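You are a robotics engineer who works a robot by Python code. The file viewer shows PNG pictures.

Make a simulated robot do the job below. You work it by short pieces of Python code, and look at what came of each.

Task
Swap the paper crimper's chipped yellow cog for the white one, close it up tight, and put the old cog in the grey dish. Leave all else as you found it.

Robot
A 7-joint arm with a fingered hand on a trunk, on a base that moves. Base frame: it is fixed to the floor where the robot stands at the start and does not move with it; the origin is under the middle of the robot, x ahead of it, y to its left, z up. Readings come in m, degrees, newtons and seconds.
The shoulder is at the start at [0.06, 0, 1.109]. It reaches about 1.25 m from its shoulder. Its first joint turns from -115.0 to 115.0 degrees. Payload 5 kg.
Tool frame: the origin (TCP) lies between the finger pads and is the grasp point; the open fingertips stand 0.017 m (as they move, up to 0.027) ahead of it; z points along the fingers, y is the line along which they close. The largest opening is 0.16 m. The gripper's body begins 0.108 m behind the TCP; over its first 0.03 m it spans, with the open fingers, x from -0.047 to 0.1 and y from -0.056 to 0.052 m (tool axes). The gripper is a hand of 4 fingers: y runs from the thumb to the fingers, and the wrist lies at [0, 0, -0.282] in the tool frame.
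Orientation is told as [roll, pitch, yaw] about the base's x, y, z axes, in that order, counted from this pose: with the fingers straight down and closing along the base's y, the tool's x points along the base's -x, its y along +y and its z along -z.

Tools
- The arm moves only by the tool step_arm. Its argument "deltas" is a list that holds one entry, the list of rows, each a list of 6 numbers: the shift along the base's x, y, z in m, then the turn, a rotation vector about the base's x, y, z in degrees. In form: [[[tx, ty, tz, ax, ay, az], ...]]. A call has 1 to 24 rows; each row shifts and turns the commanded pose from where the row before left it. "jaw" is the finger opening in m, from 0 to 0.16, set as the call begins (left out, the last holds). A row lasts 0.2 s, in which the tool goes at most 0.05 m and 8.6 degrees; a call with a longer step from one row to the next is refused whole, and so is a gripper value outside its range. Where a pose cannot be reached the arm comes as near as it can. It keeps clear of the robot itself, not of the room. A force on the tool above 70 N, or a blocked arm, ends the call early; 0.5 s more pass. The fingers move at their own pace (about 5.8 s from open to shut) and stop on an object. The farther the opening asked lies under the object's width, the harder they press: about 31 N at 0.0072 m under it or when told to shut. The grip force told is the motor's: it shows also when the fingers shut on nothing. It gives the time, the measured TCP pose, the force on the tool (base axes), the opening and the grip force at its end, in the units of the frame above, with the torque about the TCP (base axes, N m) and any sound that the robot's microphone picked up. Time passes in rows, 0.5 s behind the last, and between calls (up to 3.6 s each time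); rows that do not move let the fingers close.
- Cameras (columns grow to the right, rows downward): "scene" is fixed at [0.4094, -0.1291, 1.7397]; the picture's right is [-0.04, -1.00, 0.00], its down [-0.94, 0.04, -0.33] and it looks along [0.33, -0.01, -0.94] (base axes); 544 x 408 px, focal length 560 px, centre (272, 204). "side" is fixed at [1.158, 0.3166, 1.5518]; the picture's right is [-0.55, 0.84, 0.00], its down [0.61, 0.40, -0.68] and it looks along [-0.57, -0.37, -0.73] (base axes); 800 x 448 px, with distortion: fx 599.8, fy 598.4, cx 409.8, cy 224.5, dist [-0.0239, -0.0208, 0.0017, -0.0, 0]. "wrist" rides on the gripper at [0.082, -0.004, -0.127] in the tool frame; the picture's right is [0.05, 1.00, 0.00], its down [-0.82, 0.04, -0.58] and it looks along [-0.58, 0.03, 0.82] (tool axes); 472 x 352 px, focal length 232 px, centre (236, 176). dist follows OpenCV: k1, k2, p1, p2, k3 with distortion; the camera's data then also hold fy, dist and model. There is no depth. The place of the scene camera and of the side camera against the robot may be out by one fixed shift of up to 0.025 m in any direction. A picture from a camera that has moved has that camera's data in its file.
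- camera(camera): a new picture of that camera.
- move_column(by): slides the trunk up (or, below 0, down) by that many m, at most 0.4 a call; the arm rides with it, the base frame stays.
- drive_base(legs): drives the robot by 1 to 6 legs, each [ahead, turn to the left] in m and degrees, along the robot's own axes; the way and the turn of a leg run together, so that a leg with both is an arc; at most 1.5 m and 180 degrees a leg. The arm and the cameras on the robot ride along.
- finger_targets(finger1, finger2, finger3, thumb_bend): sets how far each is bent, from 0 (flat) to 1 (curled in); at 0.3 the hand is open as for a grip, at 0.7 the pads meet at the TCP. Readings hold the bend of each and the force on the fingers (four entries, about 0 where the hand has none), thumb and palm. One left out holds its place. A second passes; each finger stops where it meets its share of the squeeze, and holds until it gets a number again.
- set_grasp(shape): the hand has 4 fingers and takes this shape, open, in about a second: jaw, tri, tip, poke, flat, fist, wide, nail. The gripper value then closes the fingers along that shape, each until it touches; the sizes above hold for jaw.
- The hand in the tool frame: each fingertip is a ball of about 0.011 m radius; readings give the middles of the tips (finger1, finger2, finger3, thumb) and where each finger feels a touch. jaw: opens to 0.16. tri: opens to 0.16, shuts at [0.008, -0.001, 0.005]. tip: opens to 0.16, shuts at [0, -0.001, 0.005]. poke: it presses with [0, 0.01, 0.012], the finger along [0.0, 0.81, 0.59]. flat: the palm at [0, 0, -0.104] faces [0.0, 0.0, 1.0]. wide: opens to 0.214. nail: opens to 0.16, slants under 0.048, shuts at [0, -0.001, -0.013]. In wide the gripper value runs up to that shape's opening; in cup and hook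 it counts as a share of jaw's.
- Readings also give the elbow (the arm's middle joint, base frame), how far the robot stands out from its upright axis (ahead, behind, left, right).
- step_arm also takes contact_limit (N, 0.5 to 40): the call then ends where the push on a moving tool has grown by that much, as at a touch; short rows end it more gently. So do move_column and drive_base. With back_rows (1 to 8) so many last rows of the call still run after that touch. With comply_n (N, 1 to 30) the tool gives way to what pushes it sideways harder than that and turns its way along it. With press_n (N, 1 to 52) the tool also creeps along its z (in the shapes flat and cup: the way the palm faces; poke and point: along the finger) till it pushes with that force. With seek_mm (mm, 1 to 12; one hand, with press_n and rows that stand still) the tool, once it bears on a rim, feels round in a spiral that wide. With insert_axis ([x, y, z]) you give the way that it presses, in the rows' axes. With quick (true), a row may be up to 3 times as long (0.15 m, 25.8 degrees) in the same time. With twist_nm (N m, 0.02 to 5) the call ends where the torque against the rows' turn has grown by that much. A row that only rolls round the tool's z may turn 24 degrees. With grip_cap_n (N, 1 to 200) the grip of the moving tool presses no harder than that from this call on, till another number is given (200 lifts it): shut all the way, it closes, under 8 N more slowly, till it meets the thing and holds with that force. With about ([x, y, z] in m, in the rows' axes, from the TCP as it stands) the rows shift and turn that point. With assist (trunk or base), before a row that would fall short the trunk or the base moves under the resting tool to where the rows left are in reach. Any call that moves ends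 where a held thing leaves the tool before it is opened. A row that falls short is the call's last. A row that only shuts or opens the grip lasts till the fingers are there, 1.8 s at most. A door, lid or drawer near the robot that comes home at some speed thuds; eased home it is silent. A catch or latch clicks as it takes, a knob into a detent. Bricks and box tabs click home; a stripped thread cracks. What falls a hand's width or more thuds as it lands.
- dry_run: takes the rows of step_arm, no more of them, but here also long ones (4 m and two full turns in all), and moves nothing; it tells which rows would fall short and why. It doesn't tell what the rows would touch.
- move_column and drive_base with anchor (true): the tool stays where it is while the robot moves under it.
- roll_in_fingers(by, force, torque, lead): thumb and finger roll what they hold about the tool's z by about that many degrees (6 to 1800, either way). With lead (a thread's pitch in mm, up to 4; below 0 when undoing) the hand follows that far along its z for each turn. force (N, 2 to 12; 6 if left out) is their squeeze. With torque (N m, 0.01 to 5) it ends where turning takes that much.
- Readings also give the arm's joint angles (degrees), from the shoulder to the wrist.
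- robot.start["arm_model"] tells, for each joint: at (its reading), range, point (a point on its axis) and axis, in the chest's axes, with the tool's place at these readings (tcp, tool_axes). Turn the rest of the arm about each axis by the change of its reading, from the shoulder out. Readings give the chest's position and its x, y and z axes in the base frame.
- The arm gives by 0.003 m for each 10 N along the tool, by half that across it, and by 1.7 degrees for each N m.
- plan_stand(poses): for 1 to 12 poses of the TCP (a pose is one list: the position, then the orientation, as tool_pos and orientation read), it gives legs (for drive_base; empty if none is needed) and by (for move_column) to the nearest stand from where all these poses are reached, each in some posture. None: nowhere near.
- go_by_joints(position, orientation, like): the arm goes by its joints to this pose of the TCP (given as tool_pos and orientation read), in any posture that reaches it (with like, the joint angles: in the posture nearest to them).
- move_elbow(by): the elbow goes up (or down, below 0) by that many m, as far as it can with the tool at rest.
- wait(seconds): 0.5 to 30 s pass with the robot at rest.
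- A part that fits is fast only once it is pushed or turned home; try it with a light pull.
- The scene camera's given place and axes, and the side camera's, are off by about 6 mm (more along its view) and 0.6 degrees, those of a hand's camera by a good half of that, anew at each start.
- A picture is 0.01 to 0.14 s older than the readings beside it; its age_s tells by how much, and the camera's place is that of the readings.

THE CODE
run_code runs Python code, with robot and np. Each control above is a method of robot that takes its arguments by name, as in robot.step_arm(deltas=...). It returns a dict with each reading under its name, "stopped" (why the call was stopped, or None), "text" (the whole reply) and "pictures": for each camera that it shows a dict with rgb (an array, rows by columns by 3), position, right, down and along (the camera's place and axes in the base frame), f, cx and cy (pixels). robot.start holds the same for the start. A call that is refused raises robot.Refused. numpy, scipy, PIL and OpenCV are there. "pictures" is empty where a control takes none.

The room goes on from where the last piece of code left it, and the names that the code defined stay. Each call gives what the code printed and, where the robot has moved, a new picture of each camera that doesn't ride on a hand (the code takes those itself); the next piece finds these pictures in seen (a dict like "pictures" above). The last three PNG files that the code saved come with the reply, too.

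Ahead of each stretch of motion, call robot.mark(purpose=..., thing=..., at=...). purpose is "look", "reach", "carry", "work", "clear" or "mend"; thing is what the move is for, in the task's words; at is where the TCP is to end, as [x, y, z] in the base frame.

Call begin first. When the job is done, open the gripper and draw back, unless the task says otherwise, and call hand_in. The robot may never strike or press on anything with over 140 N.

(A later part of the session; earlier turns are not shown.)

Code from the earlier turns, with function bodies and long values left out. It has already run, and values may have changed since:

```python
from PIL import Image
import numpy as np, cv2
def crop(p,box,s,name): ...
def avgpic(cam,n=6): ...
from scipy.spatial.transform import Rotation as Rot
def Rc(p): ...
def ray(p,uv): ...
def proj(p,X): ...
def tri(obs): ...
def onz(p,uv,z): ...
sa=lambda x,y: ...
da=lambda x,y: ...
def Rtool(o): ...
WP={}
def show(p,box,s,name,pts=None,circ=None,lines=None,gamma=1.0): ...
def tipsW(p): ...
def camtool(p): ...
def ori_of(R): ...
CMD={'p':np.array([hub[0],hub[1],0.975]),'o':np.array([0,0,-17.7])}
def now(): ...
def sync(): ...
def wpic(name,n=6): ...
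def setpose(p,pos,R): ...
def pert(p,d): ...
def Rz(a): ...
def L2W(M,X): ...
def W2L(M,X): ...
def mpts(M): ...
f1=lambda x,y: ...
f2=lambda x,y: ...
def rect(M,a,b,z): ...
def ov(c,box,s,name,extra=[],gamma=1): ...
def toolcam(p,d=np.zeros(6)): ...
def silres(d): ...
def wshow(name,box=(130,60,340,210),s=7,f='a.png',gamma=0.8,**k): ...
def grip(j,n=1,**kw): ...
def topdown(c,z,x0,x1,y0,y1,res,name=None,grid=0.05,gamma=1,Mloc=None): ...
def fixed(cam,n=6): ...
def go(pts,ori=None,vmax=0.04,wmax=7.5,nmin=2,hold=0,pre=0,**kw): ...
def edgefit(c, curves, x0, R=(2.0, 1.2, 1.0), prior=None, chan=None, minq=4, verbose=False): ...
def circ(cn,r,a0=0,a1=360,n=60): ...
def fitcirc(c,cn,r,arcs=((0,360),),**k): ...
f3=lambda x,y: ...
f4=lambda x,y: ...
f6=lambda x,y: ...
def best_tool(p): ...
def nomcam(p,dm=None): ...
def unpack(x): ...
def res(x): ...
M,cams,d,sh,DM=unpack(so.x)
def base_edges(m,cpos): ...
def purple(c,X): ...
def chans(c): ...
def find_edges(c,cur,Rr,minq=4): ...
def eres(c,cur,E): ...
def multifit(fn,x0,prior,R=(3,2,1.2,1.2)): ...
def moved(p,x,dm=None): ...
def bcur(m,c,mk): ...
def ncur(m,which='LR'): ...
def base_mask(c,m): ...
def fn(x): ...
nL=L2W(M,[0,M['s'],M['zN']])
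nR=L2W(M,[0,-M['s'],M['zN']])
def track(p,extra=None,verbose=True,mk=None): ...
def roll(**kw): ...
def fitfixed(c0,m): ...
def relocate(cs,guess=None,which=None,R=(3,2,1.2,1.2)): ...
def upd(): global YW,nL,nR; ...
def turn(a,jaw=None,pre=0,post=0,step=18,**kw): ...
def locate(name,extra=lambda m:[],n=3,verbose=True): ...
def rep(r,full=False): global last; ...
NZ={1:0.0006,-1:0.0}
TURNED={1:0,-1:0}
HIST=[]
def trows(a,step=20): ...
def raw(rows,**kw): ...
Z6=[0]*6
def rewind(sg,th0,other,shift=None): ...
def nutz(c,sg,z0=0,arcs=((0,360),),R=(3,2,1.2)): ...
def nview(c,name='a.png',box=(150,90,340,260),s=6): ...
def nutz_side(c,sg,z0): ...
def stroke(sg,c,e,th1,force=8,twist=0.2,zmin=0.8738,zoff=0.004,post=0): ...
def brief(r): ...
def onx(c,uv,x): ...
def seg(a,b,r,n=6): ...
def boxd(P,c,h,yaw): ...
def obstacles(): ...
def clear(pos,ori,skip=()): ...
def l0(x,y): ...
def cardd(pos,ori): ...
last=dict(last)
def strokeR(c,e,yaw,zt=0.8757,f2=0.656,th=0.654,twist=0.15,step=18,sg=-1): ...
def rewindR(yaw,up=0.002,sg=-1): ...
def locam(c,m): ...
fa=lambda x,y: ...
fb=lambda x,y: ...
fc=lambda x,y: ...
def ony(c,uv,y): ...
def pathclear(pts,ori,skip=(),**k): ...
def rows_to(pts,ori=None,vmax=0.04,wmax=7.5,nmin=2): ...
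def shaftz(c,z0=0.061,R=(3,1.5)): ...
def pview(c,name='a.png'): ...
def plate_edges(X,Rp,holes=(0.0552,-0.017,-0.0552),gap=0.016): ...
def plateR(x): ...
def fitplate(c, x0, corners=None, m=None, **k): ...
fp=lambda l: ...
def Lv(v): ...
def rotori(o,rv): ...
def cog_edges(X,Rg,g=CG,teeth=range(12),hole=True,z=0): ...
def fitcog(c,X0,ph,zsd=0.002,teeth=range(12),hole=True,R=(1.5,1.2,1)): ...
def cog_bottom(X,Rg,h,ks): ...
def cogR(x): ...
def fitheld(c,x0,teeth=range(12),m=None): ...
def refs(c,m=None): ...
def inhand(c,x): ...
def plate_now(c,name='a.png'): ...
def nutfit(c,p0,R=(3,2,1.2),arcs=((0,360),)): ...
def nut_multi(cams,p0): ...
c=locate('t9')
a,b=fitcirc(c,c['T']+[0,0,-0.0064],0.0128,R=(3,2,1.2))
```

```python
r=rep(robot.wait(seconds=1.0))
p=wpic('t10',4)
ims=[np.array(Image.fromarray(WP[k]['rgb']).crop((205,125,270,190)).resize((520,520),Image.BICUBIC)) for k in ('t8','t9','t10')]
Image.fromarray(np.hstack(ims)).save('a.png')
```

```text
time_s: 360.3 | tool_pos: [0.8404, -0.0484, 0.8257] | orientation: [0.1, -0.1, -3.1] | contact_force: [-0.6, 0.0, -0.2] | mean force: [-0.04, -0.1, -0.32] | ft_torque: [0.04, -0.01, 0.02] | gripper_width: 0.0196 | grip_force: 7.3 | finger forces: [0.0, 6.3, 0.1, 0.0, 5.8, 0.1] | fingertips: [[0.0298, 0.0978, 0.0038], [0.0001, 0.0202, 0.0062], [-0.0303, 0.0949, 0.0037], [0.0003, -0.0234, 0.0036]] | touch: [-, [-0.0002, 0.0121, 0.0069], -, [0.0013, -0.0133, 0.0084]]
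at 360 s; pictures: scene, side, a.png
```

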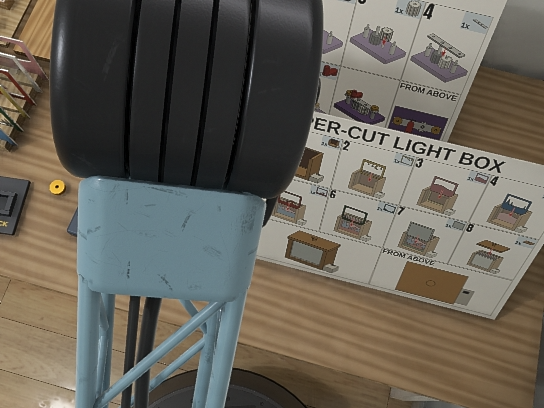

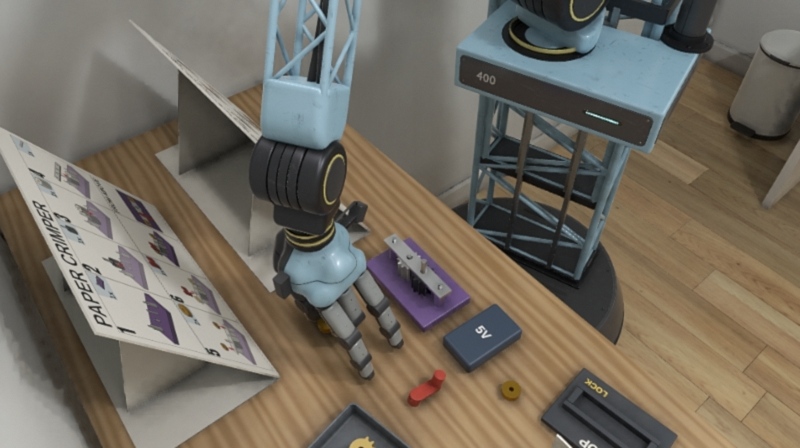

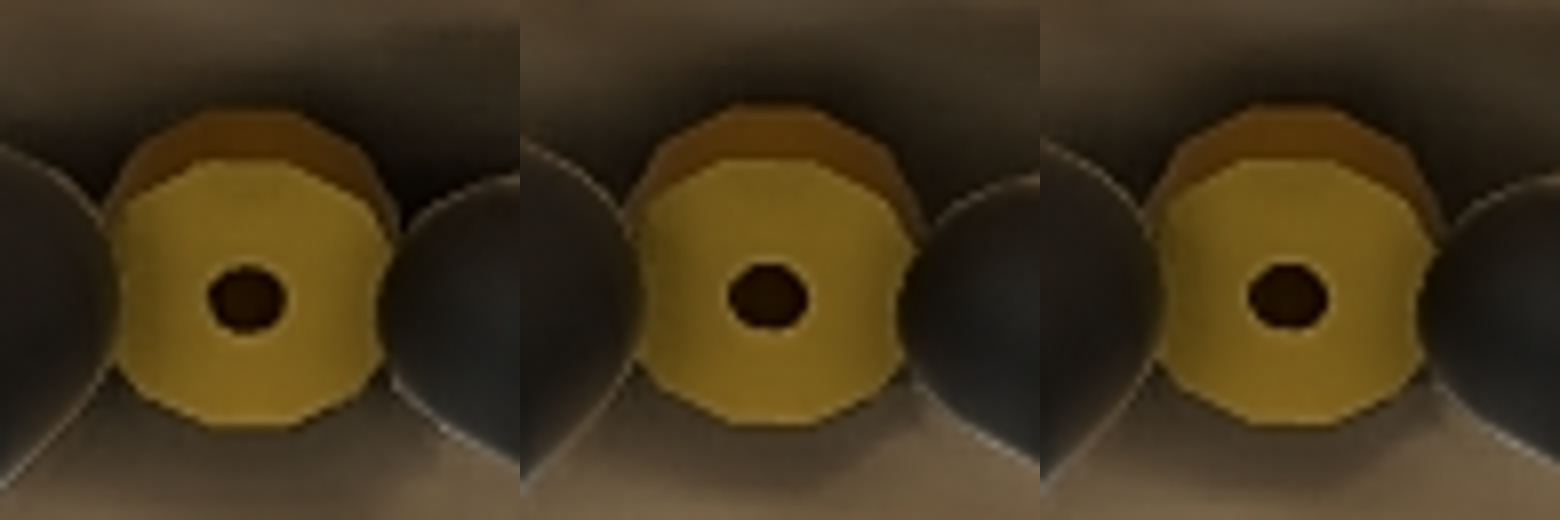

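```python
CMD['p']=c['T'].copy();CMD['o']=ori_of(c['R'])
NT=np.array([0.0,-0.0011,0.0068])
o1=[0,0,64]
hv=np.r_[nR[:2],0.8635+0.003+0.012]-Rtool(o1)@NT;print(hv)
pts=[CMD['p']+[-0.005,0,0.04],CMD['p']+[-0.05,0,0.076],np.r_[hv[:2]+[0.012,0],0.904],hv]
ROT=[0.25,0.92];pathclear(pts,o1,vmax=0.013)
# sunk spare fingertips against shaft and stud
rows=np.array(rows_to(pts,o1,vmax=0.013));p=CMD['p'].copy();R=Rtool(CMD['o']);out=[]
for q in rows:
    p=p+q[:3];R=Rot.from_rotvec(q[3:],degrees=True).as_matrix()@R
    T=W2L(M,p+np.array(last['fingertips'])@R.T)
    ds=[np.linalg.norm(np.c_[T[:,0],T[:,1]-y,np.maximum(T[:,2]-z,0)],axis=1).min()-0.015-rr for y,z,rr in((0.0169,0.061,0.0045),(0.0552,0.046,0.003))]
    out.append([round(d*1000) for d in ds])
print(len(rows),out)
```

```text
[ 0.6865 -0.0349  0.8853]
[('crank', 21), ('crank', 25), ('crank', 34), ('crank', 43), ('base', 48), ('works', 35), ('works', 24), ('works', 16), ('shaft', 8), ('shaft', 5), ('shaft', 14), ('shaft', 9), ('shaft', 8), ('works', 18), ('works', 18), ('works', 18), ('works', 11), ('works', 7), ('works', 5)]
19 [[86, 74], [85, 73], [83, 72], [80, 68], [73, 62], [56, 47], [37, 34], [19, 27], [4, 28], [1, 36], [14, 24], [10, 22], [12, 32], [25, 47], [42, 65], [47, 84], [51, 92], [53, 93], [54, 93]]
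at 360 s; pictures: none, as the robot has not moved
```

```python
pts=[CMD['p']+[-0.003,0,0.045],CMD['p']+[-0.04,0,0.088],np.r_[hv[:2]+[0.012,0],0.913],hv]
ROT=[0.25,0.92];pathclear(pts,o1,vmax=0.012)
r=go(pts,o1,vmax=0.012);ROT=[0,1]
c=locate('t11')
def heldnut(c,name='a.png',d=0.0068,sg=-1):
    a,b=fitcirc(c,c['T']+c['R']@[NT[0],NT[1],d],0.0128,R=(3,2,1.2));l=W2L(M,a)-[0,sg*M['s'],M['zN']]
    print('r',round(b*1000,2),'in tool',(c['R'].T@(a-c['T'])*1000).round(2),'top rel. tight',(l*1000).round(2))
    show(c,(170,90,310,230),6,name,gamma=0.8,circ=[(a,b),(L2W(M,[0,sg*M['s'],0.046]),0.0021)]);return a,l
a,l=heldnut(c)
```

```text
[('crank', 21), ('crank', 25), ('crank', 33), ('crank', 42), ('card1', 50), ('card1', 48), ('works', 42), ('works', 35), ('works', 30), ('shaft', 23), ('shaft', 17), ('shaft', 17), ('shaft', 23), ('shaft', 18), ('shaft', 17), ('shaft', 26), ('works', 28), ('works', 27), ('works', 21), ('works', 12), ('works', 7), ('works', 5)]
time_s: 364.9 | tool_pos: [0.6875, -0.0352, 0.8864] | orientation: [-0.1, 0.2, 63.8] | contact_force: [-0.2, 0.3, -0.9] | ft_torque: [0.01, -0.02, -0.04] | gripper_width: 0.0196 | grip_force: 6.9 | finger forces: [0.0, 6.3, 0.0, 0.0, 5.8, 0.0] | fingertips: [[0.0298, 0.0978, 0.0038], [0.0001, 0.0202, 0.0062], [-0.0303, 0.0949, 0.0037], [0.0003, -0.0234, 0.0036]] | touch: [-, [0.0003, 0.0122, 0.0061], -, [0.0012, -0.0131, 0.009]]
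  cmd [ 0.6865 -0.0349  0.8853] [ 0.  0. 64.] cam [ 0.6882 -0.0357  0.8869] [-0.13  0.07 63.72]
crimper [  0.7064   0.0165 -19.9681] moved [-0.  0.  0.] tool [ 0.6872 -0.036   0.8863] [-0.1  0.1 63.8] true-cmd [ 0.6 -1.   1. ] true-read [-0.3 -0.8 -0.1] cost 12
r 12.78 in tool [-0.02 -1.19  6.8 ] top rel. tight [ 1.08 -0.78 13.19]
at 365 s; pictures: scene, side, a.png
```

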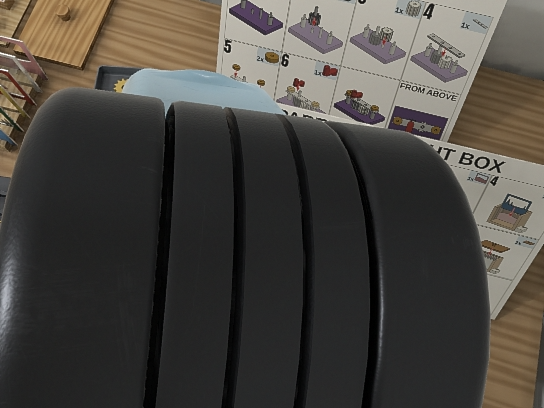

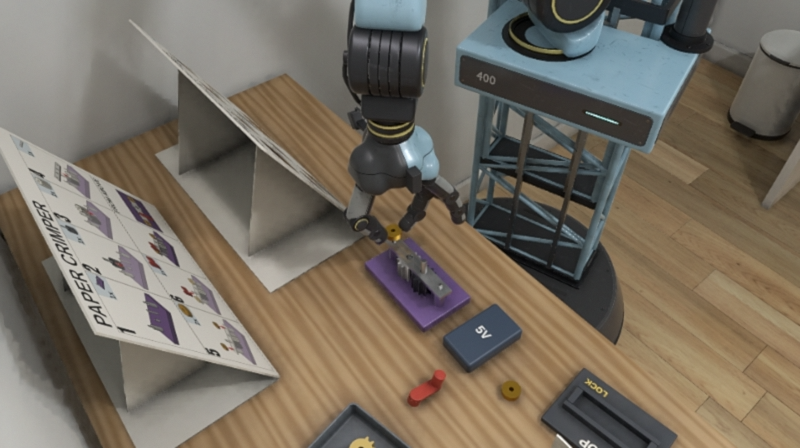

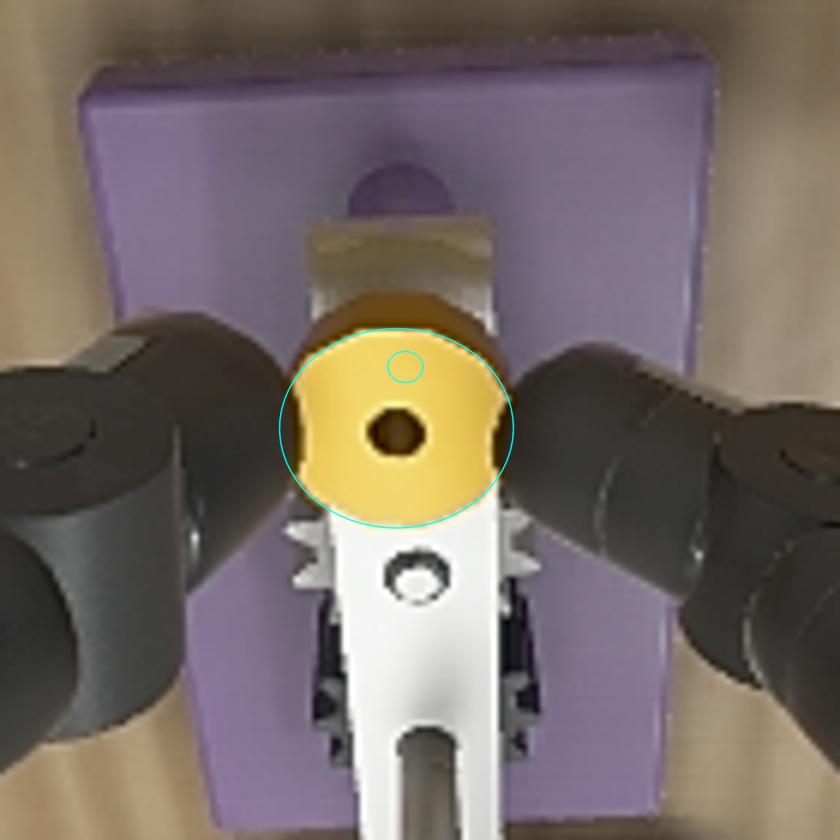

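```python
def sidenut(c,a,sg=-1):
    x=multifit(lambda x:[(cc,[(circ(x,M['rn'],n=50),'rgb'),(circ(x,0.0033,n=24),'rgb')]) for cc in (c,c['fx'][1])],np.array(a),lambda x:(x-a)/0.003,R=(2,1.2))
    print('two-camera top rel. tight',((W2L(M,x)-[0,sg*M['s'],M['zN']])*1000).round(2),'in tool',(c['R'].T@(x-c['T'])*1000).round(2));return x
sidenut(c,a)
CMD['p']=c['T'].copy();CMD['o']=ori_of(c['R'])
r=raw([list(Lv([-0.001,0.0009,-0.0015]))+[0,0,0],[0,0,-0.001,0,0,0]],contact_limit=2)
c=locate('t12');a,l=heldnut(c);sidenut(c,a);
```

```text
two-camera top rel. tight [ 1.08 -0.63 12.91] in tool [-0.17 -1.18  7.07]
time_s: 365.7 | tool_pos: [0.6869, -0.034, 0.8829] | orientation: [-0.1, 0.2, 63.8] | contact_force: [0.5, -0.1, -0.6] | ft_torque: [0.02, 0.0, -0.03] | gripper_width: 0.0196 | grip_force: 6.8 | finger forces: [0.0, 6.2, 0.0, 0.0, 5.8, 0.0] | fingertips: [[0.0298, 0.0978, 0.0038], [0.0001, 0.0202, 0.0062], [-0.0303, 0.0949, 0.0037], [0.0003, -0.0234, 0.0036]] | touch: [-, [0.0001, 0.0124, 0.0075], -, [0.0008, -0.0133, 0.0081]]
crimper [  0.7064   0.0164 -19.9758] moved [-0.  -0.1 -0. ] tool [ 0.6859 -0.0339  0.8833] [-0.1  0.2 63.8] true-cmd [-0.6  0.9 -0.5] true-read [-1.   0.1  0.4] cost 10
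r 12.75 in tool [-0.01 -1.06  6.8 ] top rel. tight [-1.    0.85 10.15]
two-camera top rel. tight [-0.9   0.93 10.  ] in tool [-0.1  -1.15  6.95]
at 366 s; pictures: scene, side, a.png
```

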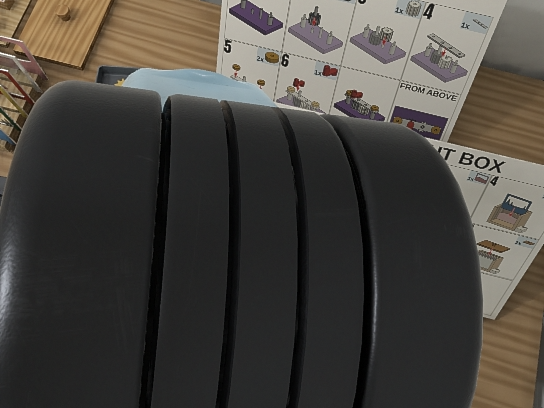

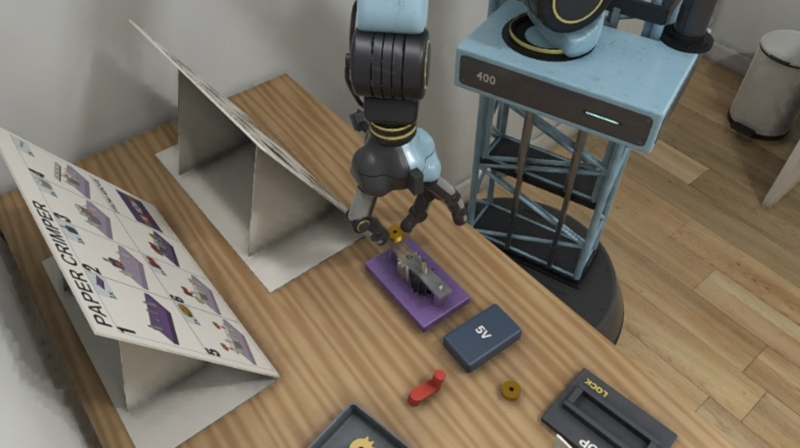

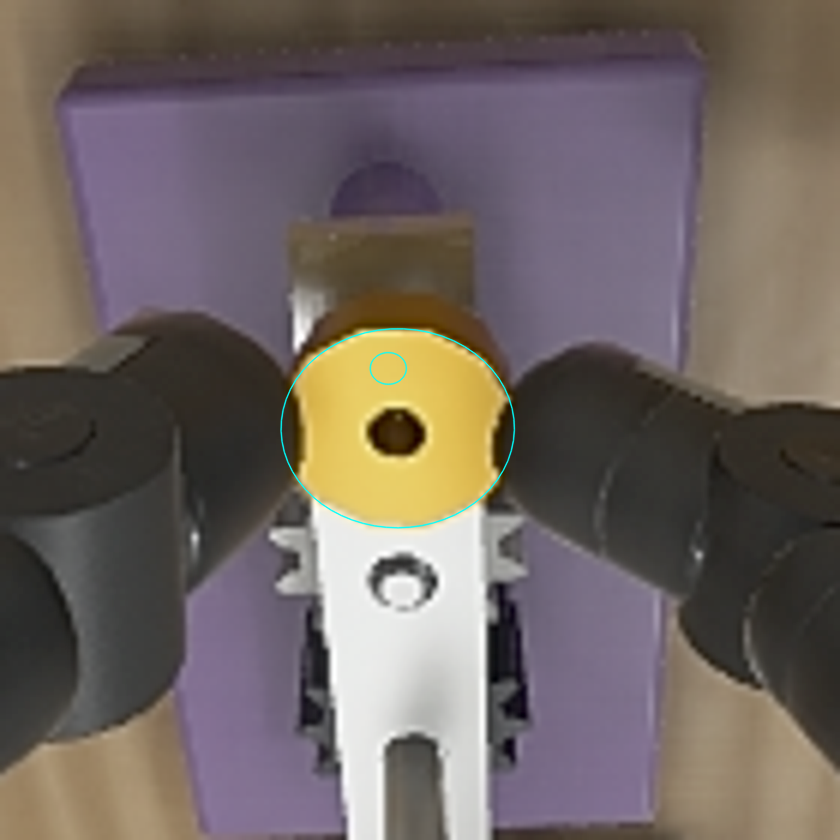

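```python
CMD['p']=c['T'].copy()
r=raw([list(Lv([0.0005,-0.0003,-0.0005]))+[0,0,0]]+[[0,0,-0.001,0,0,0]]*7,contact_limit=2)
c=locate('t13');a,l=heldnut(c);sidenut(c,a);
```

```text
time_s: 367.0 | tool_pos: [0.687, -0.0337, 0.8818] | orientation: [-0.2, 0.2, 63.8] | contact_force: [1.7, -1.3, -0.5] | ft_torque: [-0.01, -0.02, 0.0] | gripper_width: 0.0193 | grip_force: 7.2 | finger forces: [0.0, 6.0, 0.1, 0.0, 6.2, 0.0] | fingertips: [[0.0298, 0.0978, 0.0038], [0.0001, 0.0202, 0.0062], [-0.0303, 0.0949, 0.0037], [0.0003, -0.0234, 0.0036]] | touch: [-, [0.0004, 0.0117, 0.0067], -, [0.0008, -0.0138, 0.0077]] | stopped in row 4: the force on the tool changed by as much as was asked; the commanded pose now lies on the row's line, as far along as the tool got
crimper [  0.7063   0.0164 -20.0058] moved [-0.1  0.1 -0. ] tool [ 0.6864 -0.0346  0.8813] [-0.2  0.2 63.8] true-cmd [-0.6 -0.9 -0.5] true-read [-0.6 -0.9 -0.5] cost 12
r 12.82 in tool [-0.02 -1.4   6.8 ] top rel. tight [0.2  0.33 8.19]
two-camera top rel. tight [0.17 0.55 7.74] in tool [-0.24 -1.34  7.25]
at 367 s; pictures: scene, side, a.png
```

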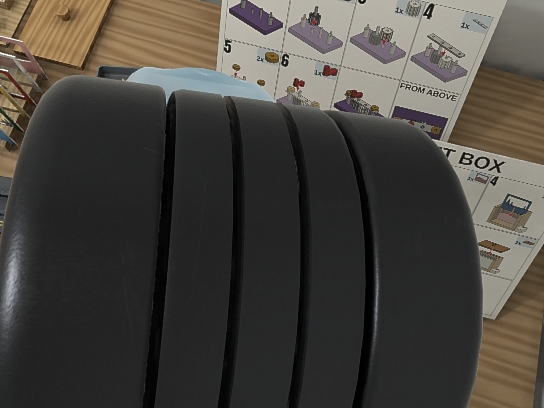

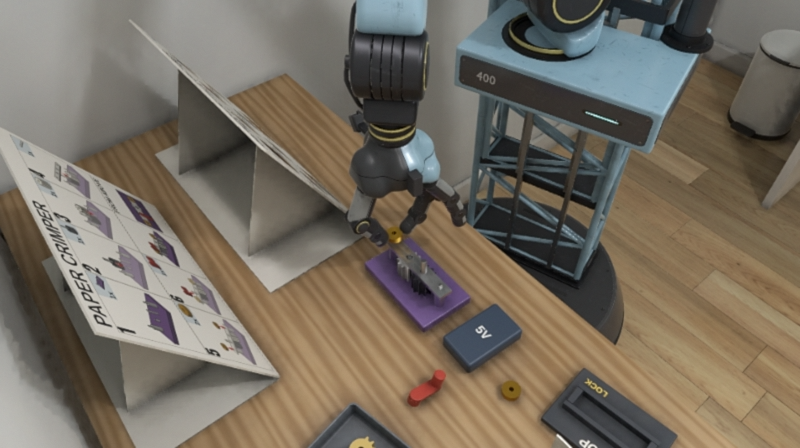

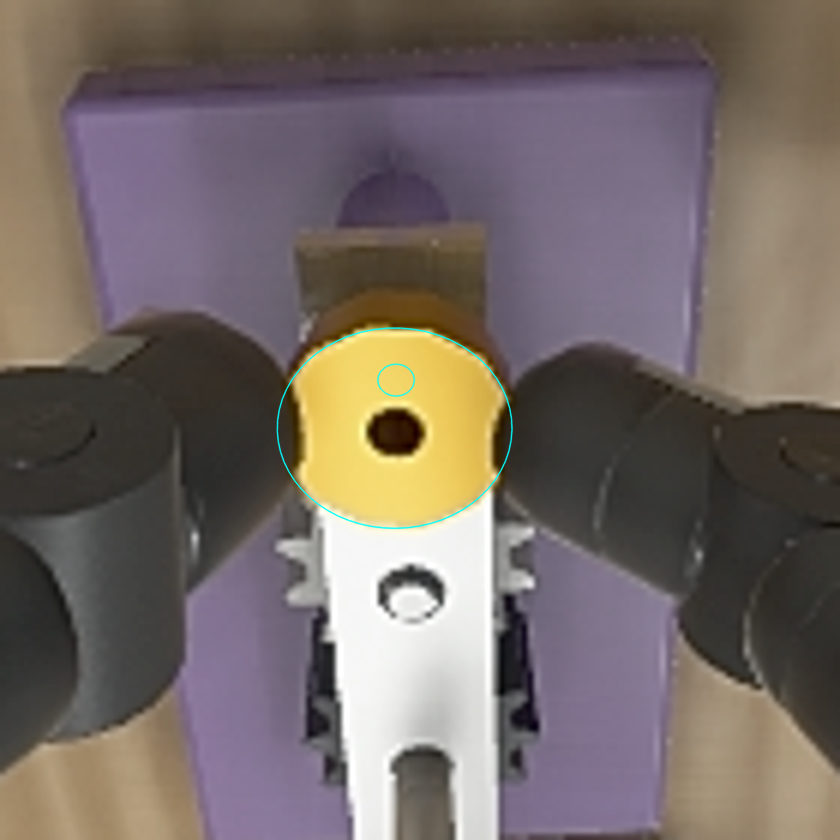

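```python
CMD['p']=c['T'].copy()
r=raw([list(Lv([0.0003,-0.0002,-0.001]))+[0,0,0]]+[[0,0,-0.001,0,0,0]]*5,contact_limit=3)
c=locate('t14');a,l=heldnut(c);sidenut(c,a);
```

```text
time_s: 368.4 | tool_pos: [0.6872, -0.0362, 0.8769] | orientation: [-0.2, 0.2, 63.8] | contact_force: [-0.7, -0.5, 1.1] | ft_torque: [-0.03, -0.01, 0.02] | gripper_width: 0.0191 | grip_force: 7.7 | finger forces: [0.0, 6.6, 0.0, 0.0, 6.3, 0.1] | fingertips: [[0.0298, 0.0978, 0.0038], [0.0001, 0.0202, 0.0062], [-0.0303, 0.0949, 0.0037], [0.0003, -0.0234, 0.0036]] | touch: [-, [0.0001, 0.0119, 0.007], -, [0.0012, -0.0133, 0.0072]]
crimper [  0.7063   0.0164 -19.9053] moved [ 0.1 -0.   0.1] tool [ 0.687 -0.035  0.876] [-0.2  0.1 63.7] true-cmd [ 0.3 -0.2  0.7] true-read [-0.2  1.2 -0.9] cost 10
r 12.76 in tool [-0.06 -0.86  6.8 ] top rel. tight [0.18 0.21 2.85]
two-camera top rel. tight [0.2  0.28 2.77] in tool [-0.13 -0.87  6.87]
at 368 s; pictures: scene, side, a.png
```

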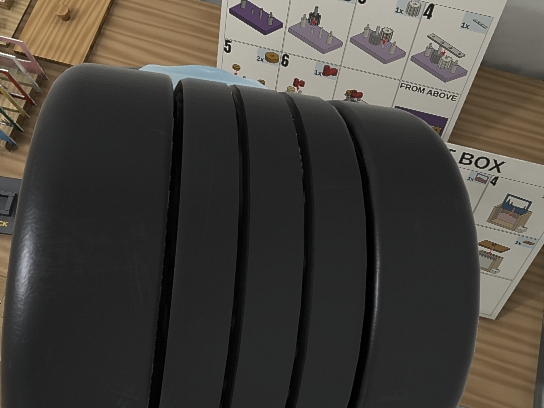

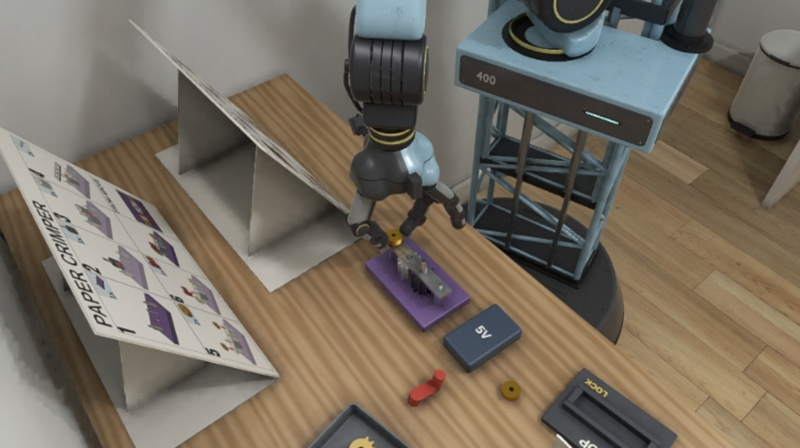

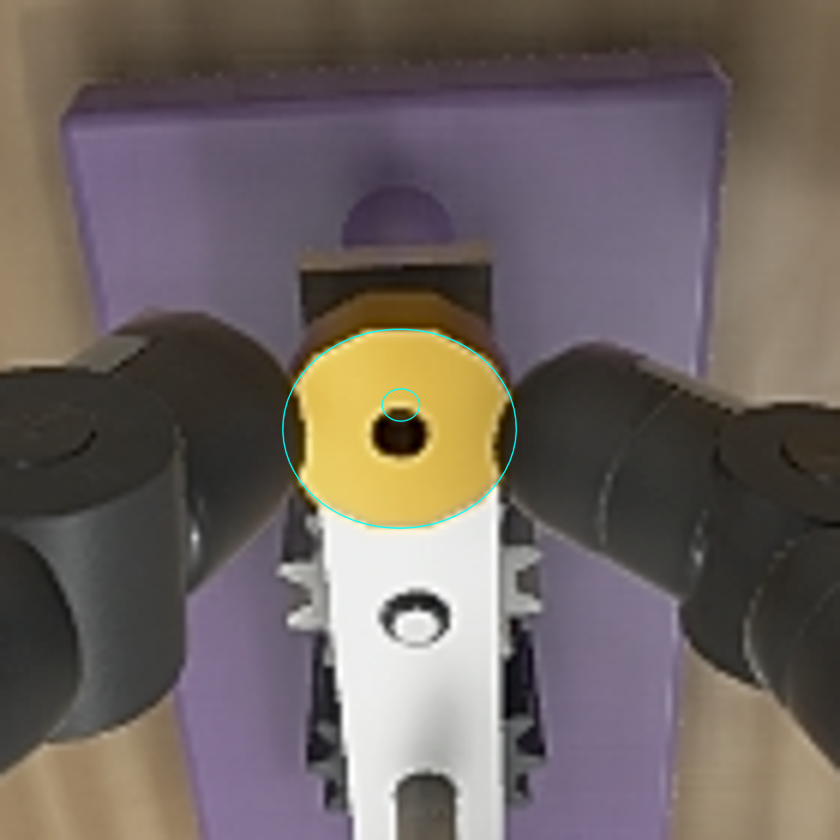

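```python
CMD['p']=c['T'].copy();CMD['o']=np.array([0,0,63.8])
NZ[-1]=0.0028;TURNED[-1]=0
robot.mark(purpose='work',thing='thumb nut',at=[float(nR[0]),float(nR[1]),0.8755])
r=rep(robot.finger_targets(finger1=0.0,finger3=0.0));print(r['bend'])
assert max(r['bend'][0],r['bend'][2])<0.19
y0=CMD['o'][2];r=raw(trows(-120-y0,step=16),twist_nm=0.13);TURNED[-1]+=CMD['o'][2]-y0
c=locate('t15');a,l=heldnut(c);sidenut(c,a);
```

```text
time_s: 369.4 | tool_pos: [0.6872, -0.0364, 0.8769] | orientation: [-0.2, 0.2, 63.8] | contact_force: [0.3, 0.3, 0.3] | mean force: [0.26, 0.77, 0.35] | ft_torque: [-0.01, 0.0, -0.01] | gripper_width: 0.1218 | grip_force: 6.0 | finger forces: [0.0, 6.1, 0.1, 0.1, 6.4, 0.0] | fingertips: [[0.0308, 0.1102, -0.0044], [-0.0004, 0.0199, 0.007], [-0.0295, 0.1063, -0.0033], [0.0003, -0.0234, 0.0036]] | touch: [-, [-0.0001, 0.0126, 0.0075], -, [0.0014, -0.0131, 0.0072]]
[0.14, 0.65, 0.18, 0.65]
time_s: 372.5 | tool_pos: [0.6872, -0.0359, 0.8765] | orientation: [0.2, 0.4, -120.5] | contact_force: [3.4, -0.2, -0.8] | ft_torque: [-0.01, -0.01, 0.0] | gripper_width: 0.1227 | grip_force: 6.0 | finger forces: [0.0, 7.7, 0.1, 0.0, 4.3, 0.0] | fingertips: [[0.0301, 0.1122, -0.0051], [0.0004, 0.0206, 0.0072], [-0.0307, 0.1078, -0.0038], [0.0002, -0.0218, 0.0024]] | touch: [-, [-0.0018, 0.0133, 0.0068], -, [0.0016, -0.0113, 0.0063]]
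crimper [  0.7064   0.0167 -19.9608] moved [ 0.1  0.3 -0.1] tool [ 0.6871 -0.035   0.8758] [   0.2    0.3 -120.5] true-cmd [ 0.1 -0.  -0.2] true-read [-0.1  0.9 -0.7] cost 12
r 12.72 in tool [0.22 0.42 6.81] top rel. tight [-0.06  0.17  2.67]
two-camera top rel. tight [-0.2  -0.35  1.78] in tool [-0.33  0.37  7.69]
at 373 s; pictures: scene, side, a.png
```

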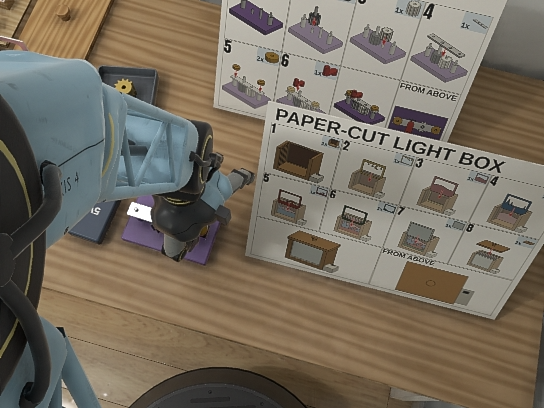

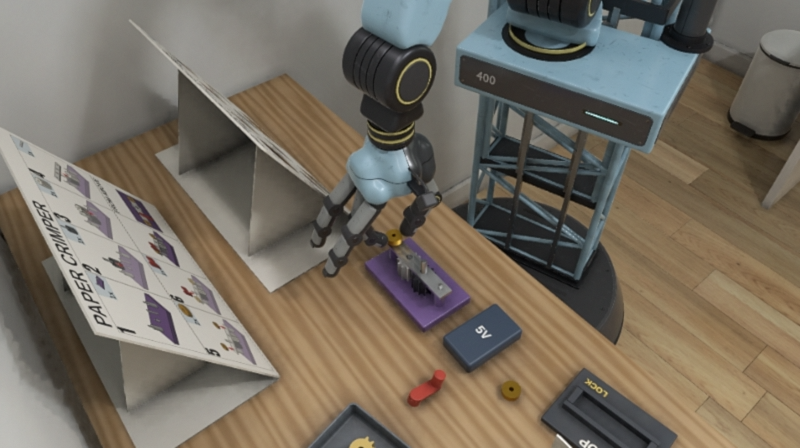

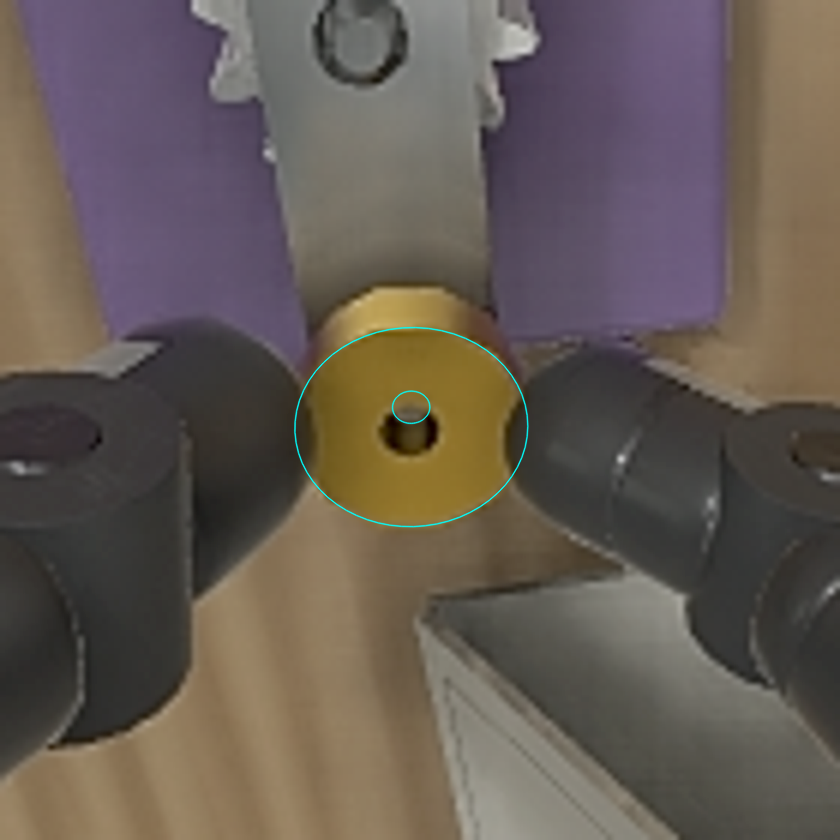

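```python
def measure(sg,name='s'):
    c=locate(name,verbose=False);z=nutz(c,sg,NZ[sg],R=(2,1.2))[0];sd=nutz_side(c,sg,z);NZ[sg]=z
    CMD['p']=c['T'].copy();e=(nR if sg<0 else nL)-c['T']
    HIST.append((sg,TURNED[sg],z,sd));print('   nut up',round(z*1000,2),'side',round(sd*1000,2),'turned',round(TURNED[sg]),'err',(e*1000).round(1),'z',round(c['T'][2],4),'crimper',round(M['x'],4),round(M['y'],4),round(M['yaw'],1));return c,e
def back(yaw,sg,up=0.0,jaw=0.034):
    rows=np.array(trows(yaw-CMD['o'][2],step=21))
    r=raw([Z6,[0,0,up,0,0,0]]+rows.tolist(),jaw=jaw,grip_cap_n=24,twist_nm=0.12)
    assert not r['stopped'] and max(r['finger forces'])<0.6,'touch'
    return measure(sg)
def fwd(c,e,yaw,sg,zt=0.8758,f2=0.657,th=0.655,twist=0.13,step=18):
    d=np.r_[0.6*e[:2]*(np.linalg.norm(e[:2])>0.0012),0.7*(zt-c['T'][2])*(abs(zt-c['T'][2])>0.0009)]
    assert np.linalg.norm(d[:2])<0.0035
    if np.any(d): raw([list(d)+[0,0,0]])
    r=rep(robot.finger_targets(finger2=f2,thumb_bend=th));ff=r['finger forces']
    assert min(ff[1],ff[4])>1.0 and max(r['bend'][0],r['bend'][2])<0.1,'grip'
    y0=CMD['o'][2];r=raw(trows(yaw-y0,step=step),twist_nm=twist);TURNED[sg]+=CMD['o'][2]-y0;print('   F',r['contact_force'],r['ft_torque'],r.get('touch'));return r
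QUIET=True
print(robot.dry_run(deltas=[trows(98-CMD['o'][2],step=21)])['text'][:300])
c,e=back(98,-1)
nview(c)
```

```text
every row is in reach
fingertips at the last pose, as now bent (base frame): [[0.581, -0.081, 0.88], [0.666, -0.038, 0.868], [0.576, -0.021, 0.879], [0.709, -0.032, 0.872]]
376.7 [0.6875, -0.0343, 0.8761] 0.0353 [0.0, 0.0, 0.0, 0.1, 0.0, 0.0]
   nut up 3.5 side 1.8 turned -184 err [  1.2  -0.7 -10.3] z 0.8766 crimper 0.7062 0.0165 -20.3
at 377 s; pictures: scene, side, a.png
```

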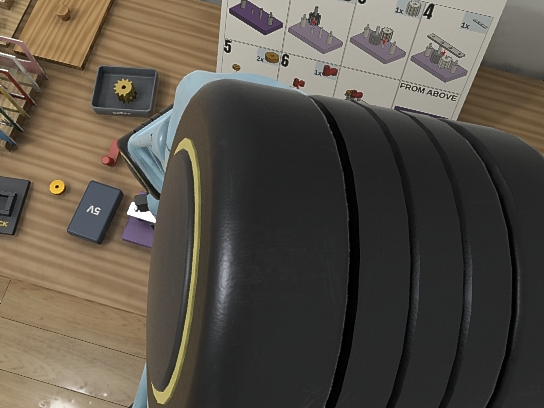

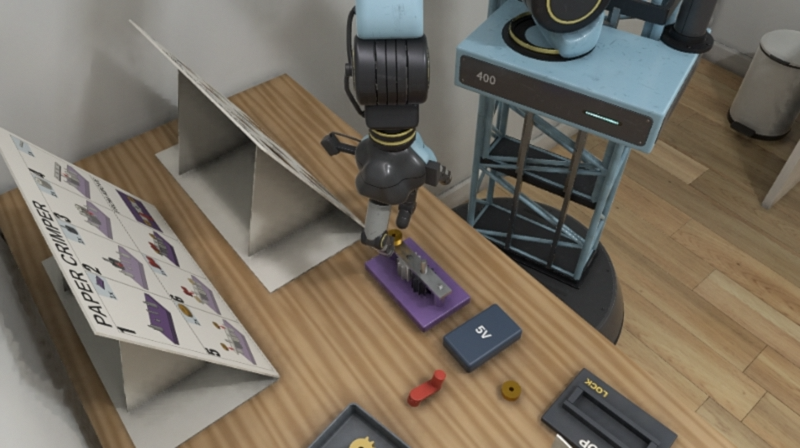

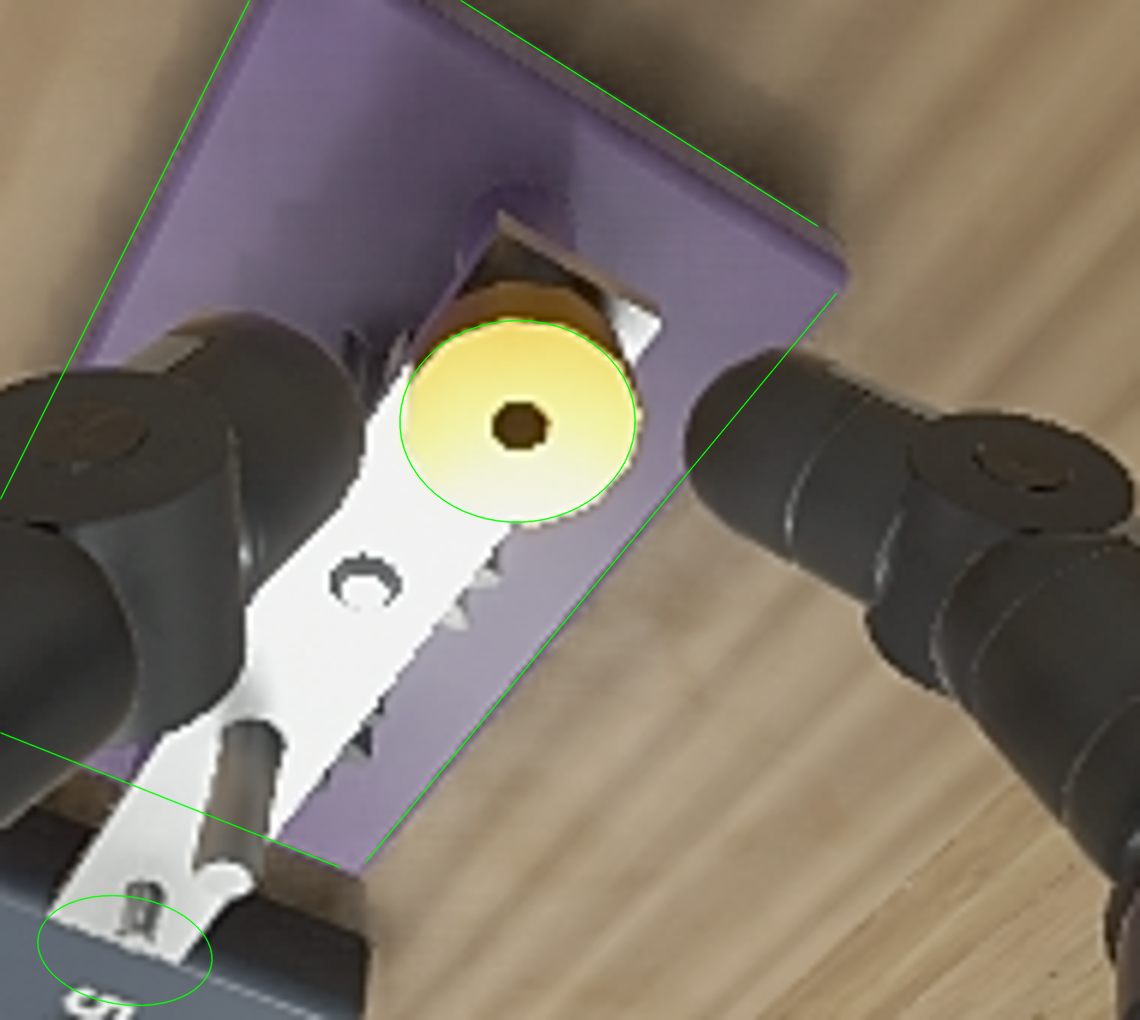

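```python
r=fwd(c,e*0.7,-120,-1)
assert not r['stopped']
c,e=measure(-1)
nview(c,'b.png')
c,e=back(98,-1)
nview(c)
```

```text
377.9 [0.6884, -0.0348, 0.8776] 0.1364 [0.0, 4.1, 0.1, 0.0, 6.3, 0.0] [1.1, -0.06, 0.82]
381.2 [0.6879, -0.0349, 0.8772] 0.1356 [0.0, 4.8, 0.1, 0.0, 2.6, 0.1]
   F [2.8, 2.1, 0.1] [0.02, -0.05, 0.03] [None, [0.0002, 0.0126, 0.0071], None, [-0.0002, -0.0121, 0.008]]
   nut up 2.25 side 1.44 turned -402 err [ 0.5 -0.3 -9.9] z 0.8762 crimper 0.7064 0.0166 -20.0
384.5 [0.6864, -0.0331, 0.8757] 0.0354 [0.0, 0.0, 0.0, 0.1, 0.1, 0.0]
   nut up 2.89 side 1.11 turned -402 err [  1.4  -0.6 -10.1] z 0.8764 crimper 0.7063 0.0165 -20.3
at 385 s; pictures: scene, side, b.png, a.png
```

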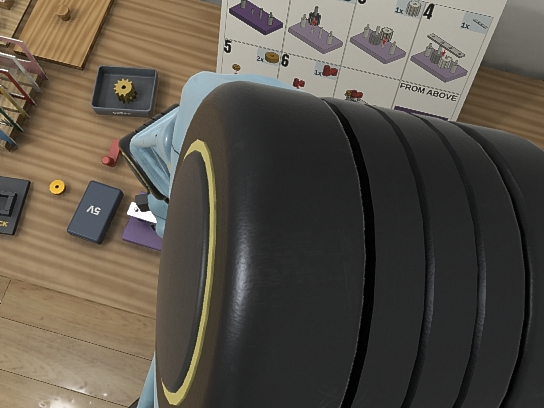

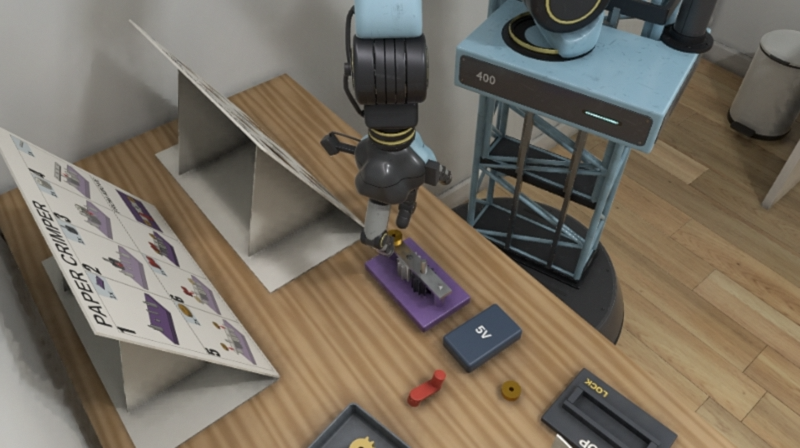

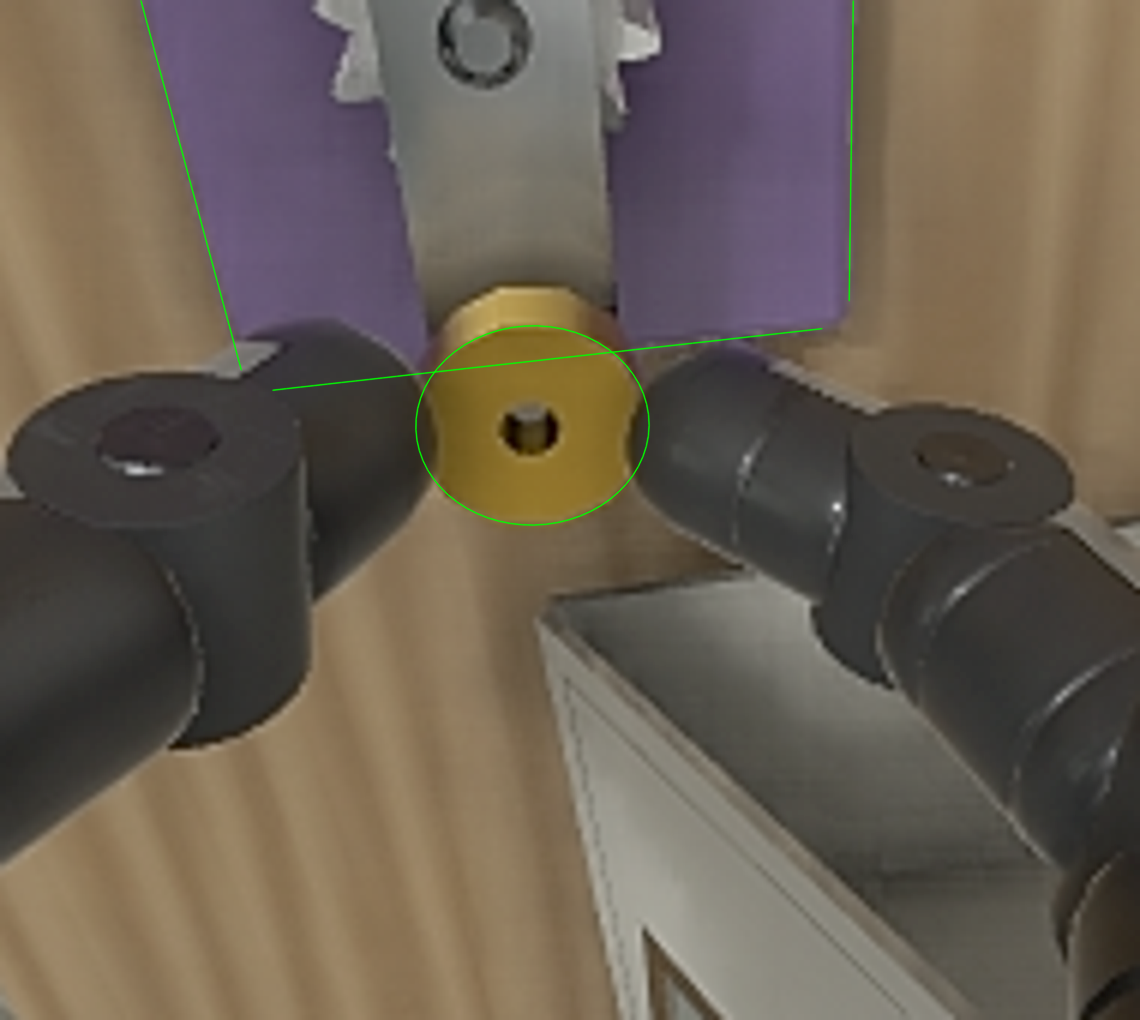

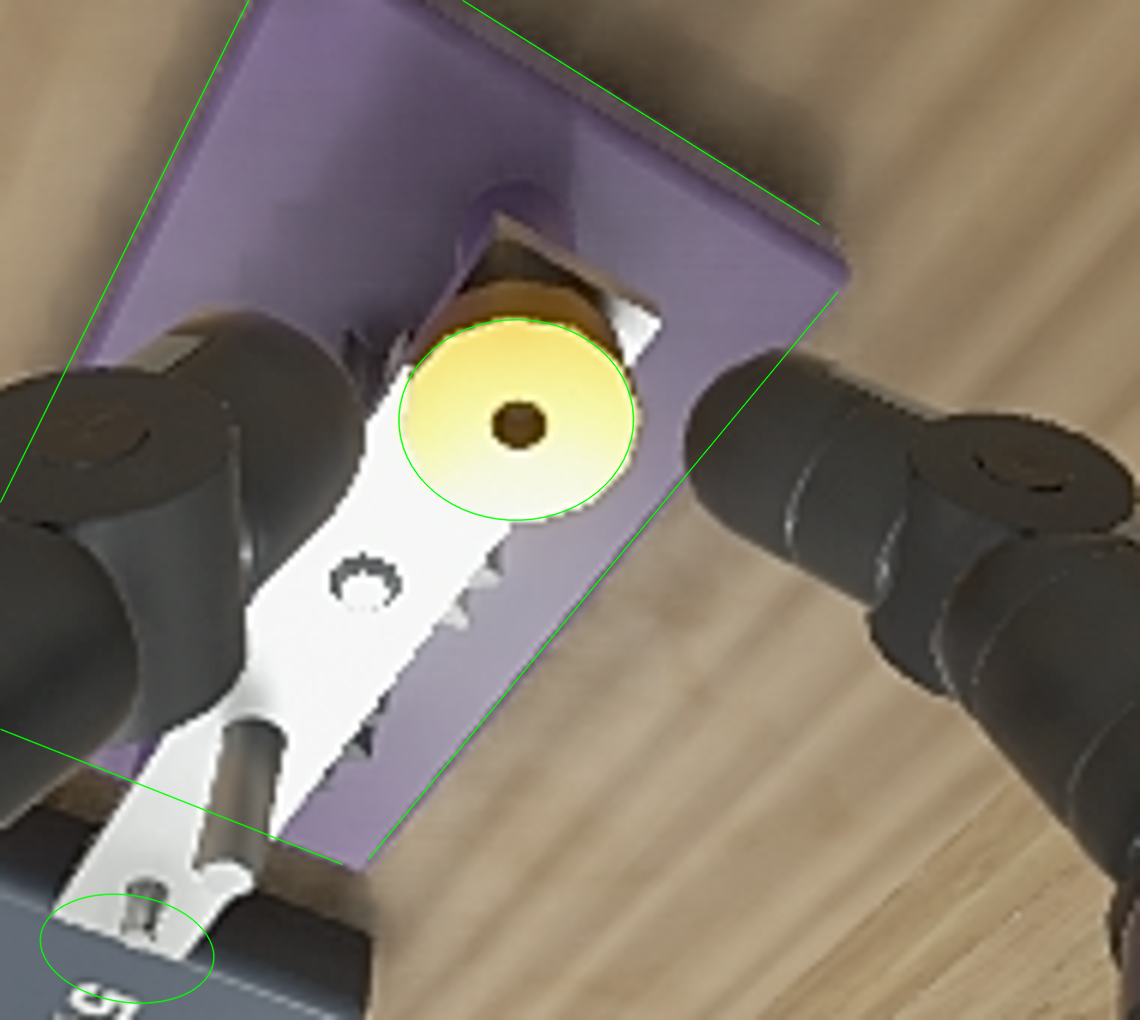

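```python
r=fwd(c,e*0.7,-120,-1,f2=0.658,th=0.657)
assert not r['stopped']
c,e=measure(-1)
nview(c,'b.png')
c,e=back(98,-1)
```

```text
385.9 [0.6865, -0.0345, 0.8764] 0.1365 [0.1, 3.8, 0.0, 0.1, 5.9, 0.0] [1.13, 0.14, 0.91]
389.1 [0.6878, -0.0354, 0.8774] 0.1371 [0.0, 1.7, 0.0, 0.0, 0.3, 0.0]
   F [1.7, -0.5, 1.4] [0.0, -0.01, 0.01] [None, [-0.0003, 0.0136, 0.0088], None, [-0.0001, -0.0123, 0.0083]]
   nut up 0.91 side 1.07 turned -620 err [  0.4  -0.2 -10.3] z 0.8766 crimper 0.7064 0.0166 -19.9
392.4 [0.6874, -0.035, 0.877] 0.0331 [0.0, 0.0, 0.0, 0.0, 0.0, 0.1]
   nut up 2.77 side 0.5 turned -620 err [  1.7  -0.5 -10.5] z 0.8769 crimper 0.7062 0.0165 -20.3
at 392 s; pictures: scene, side, b.png
```

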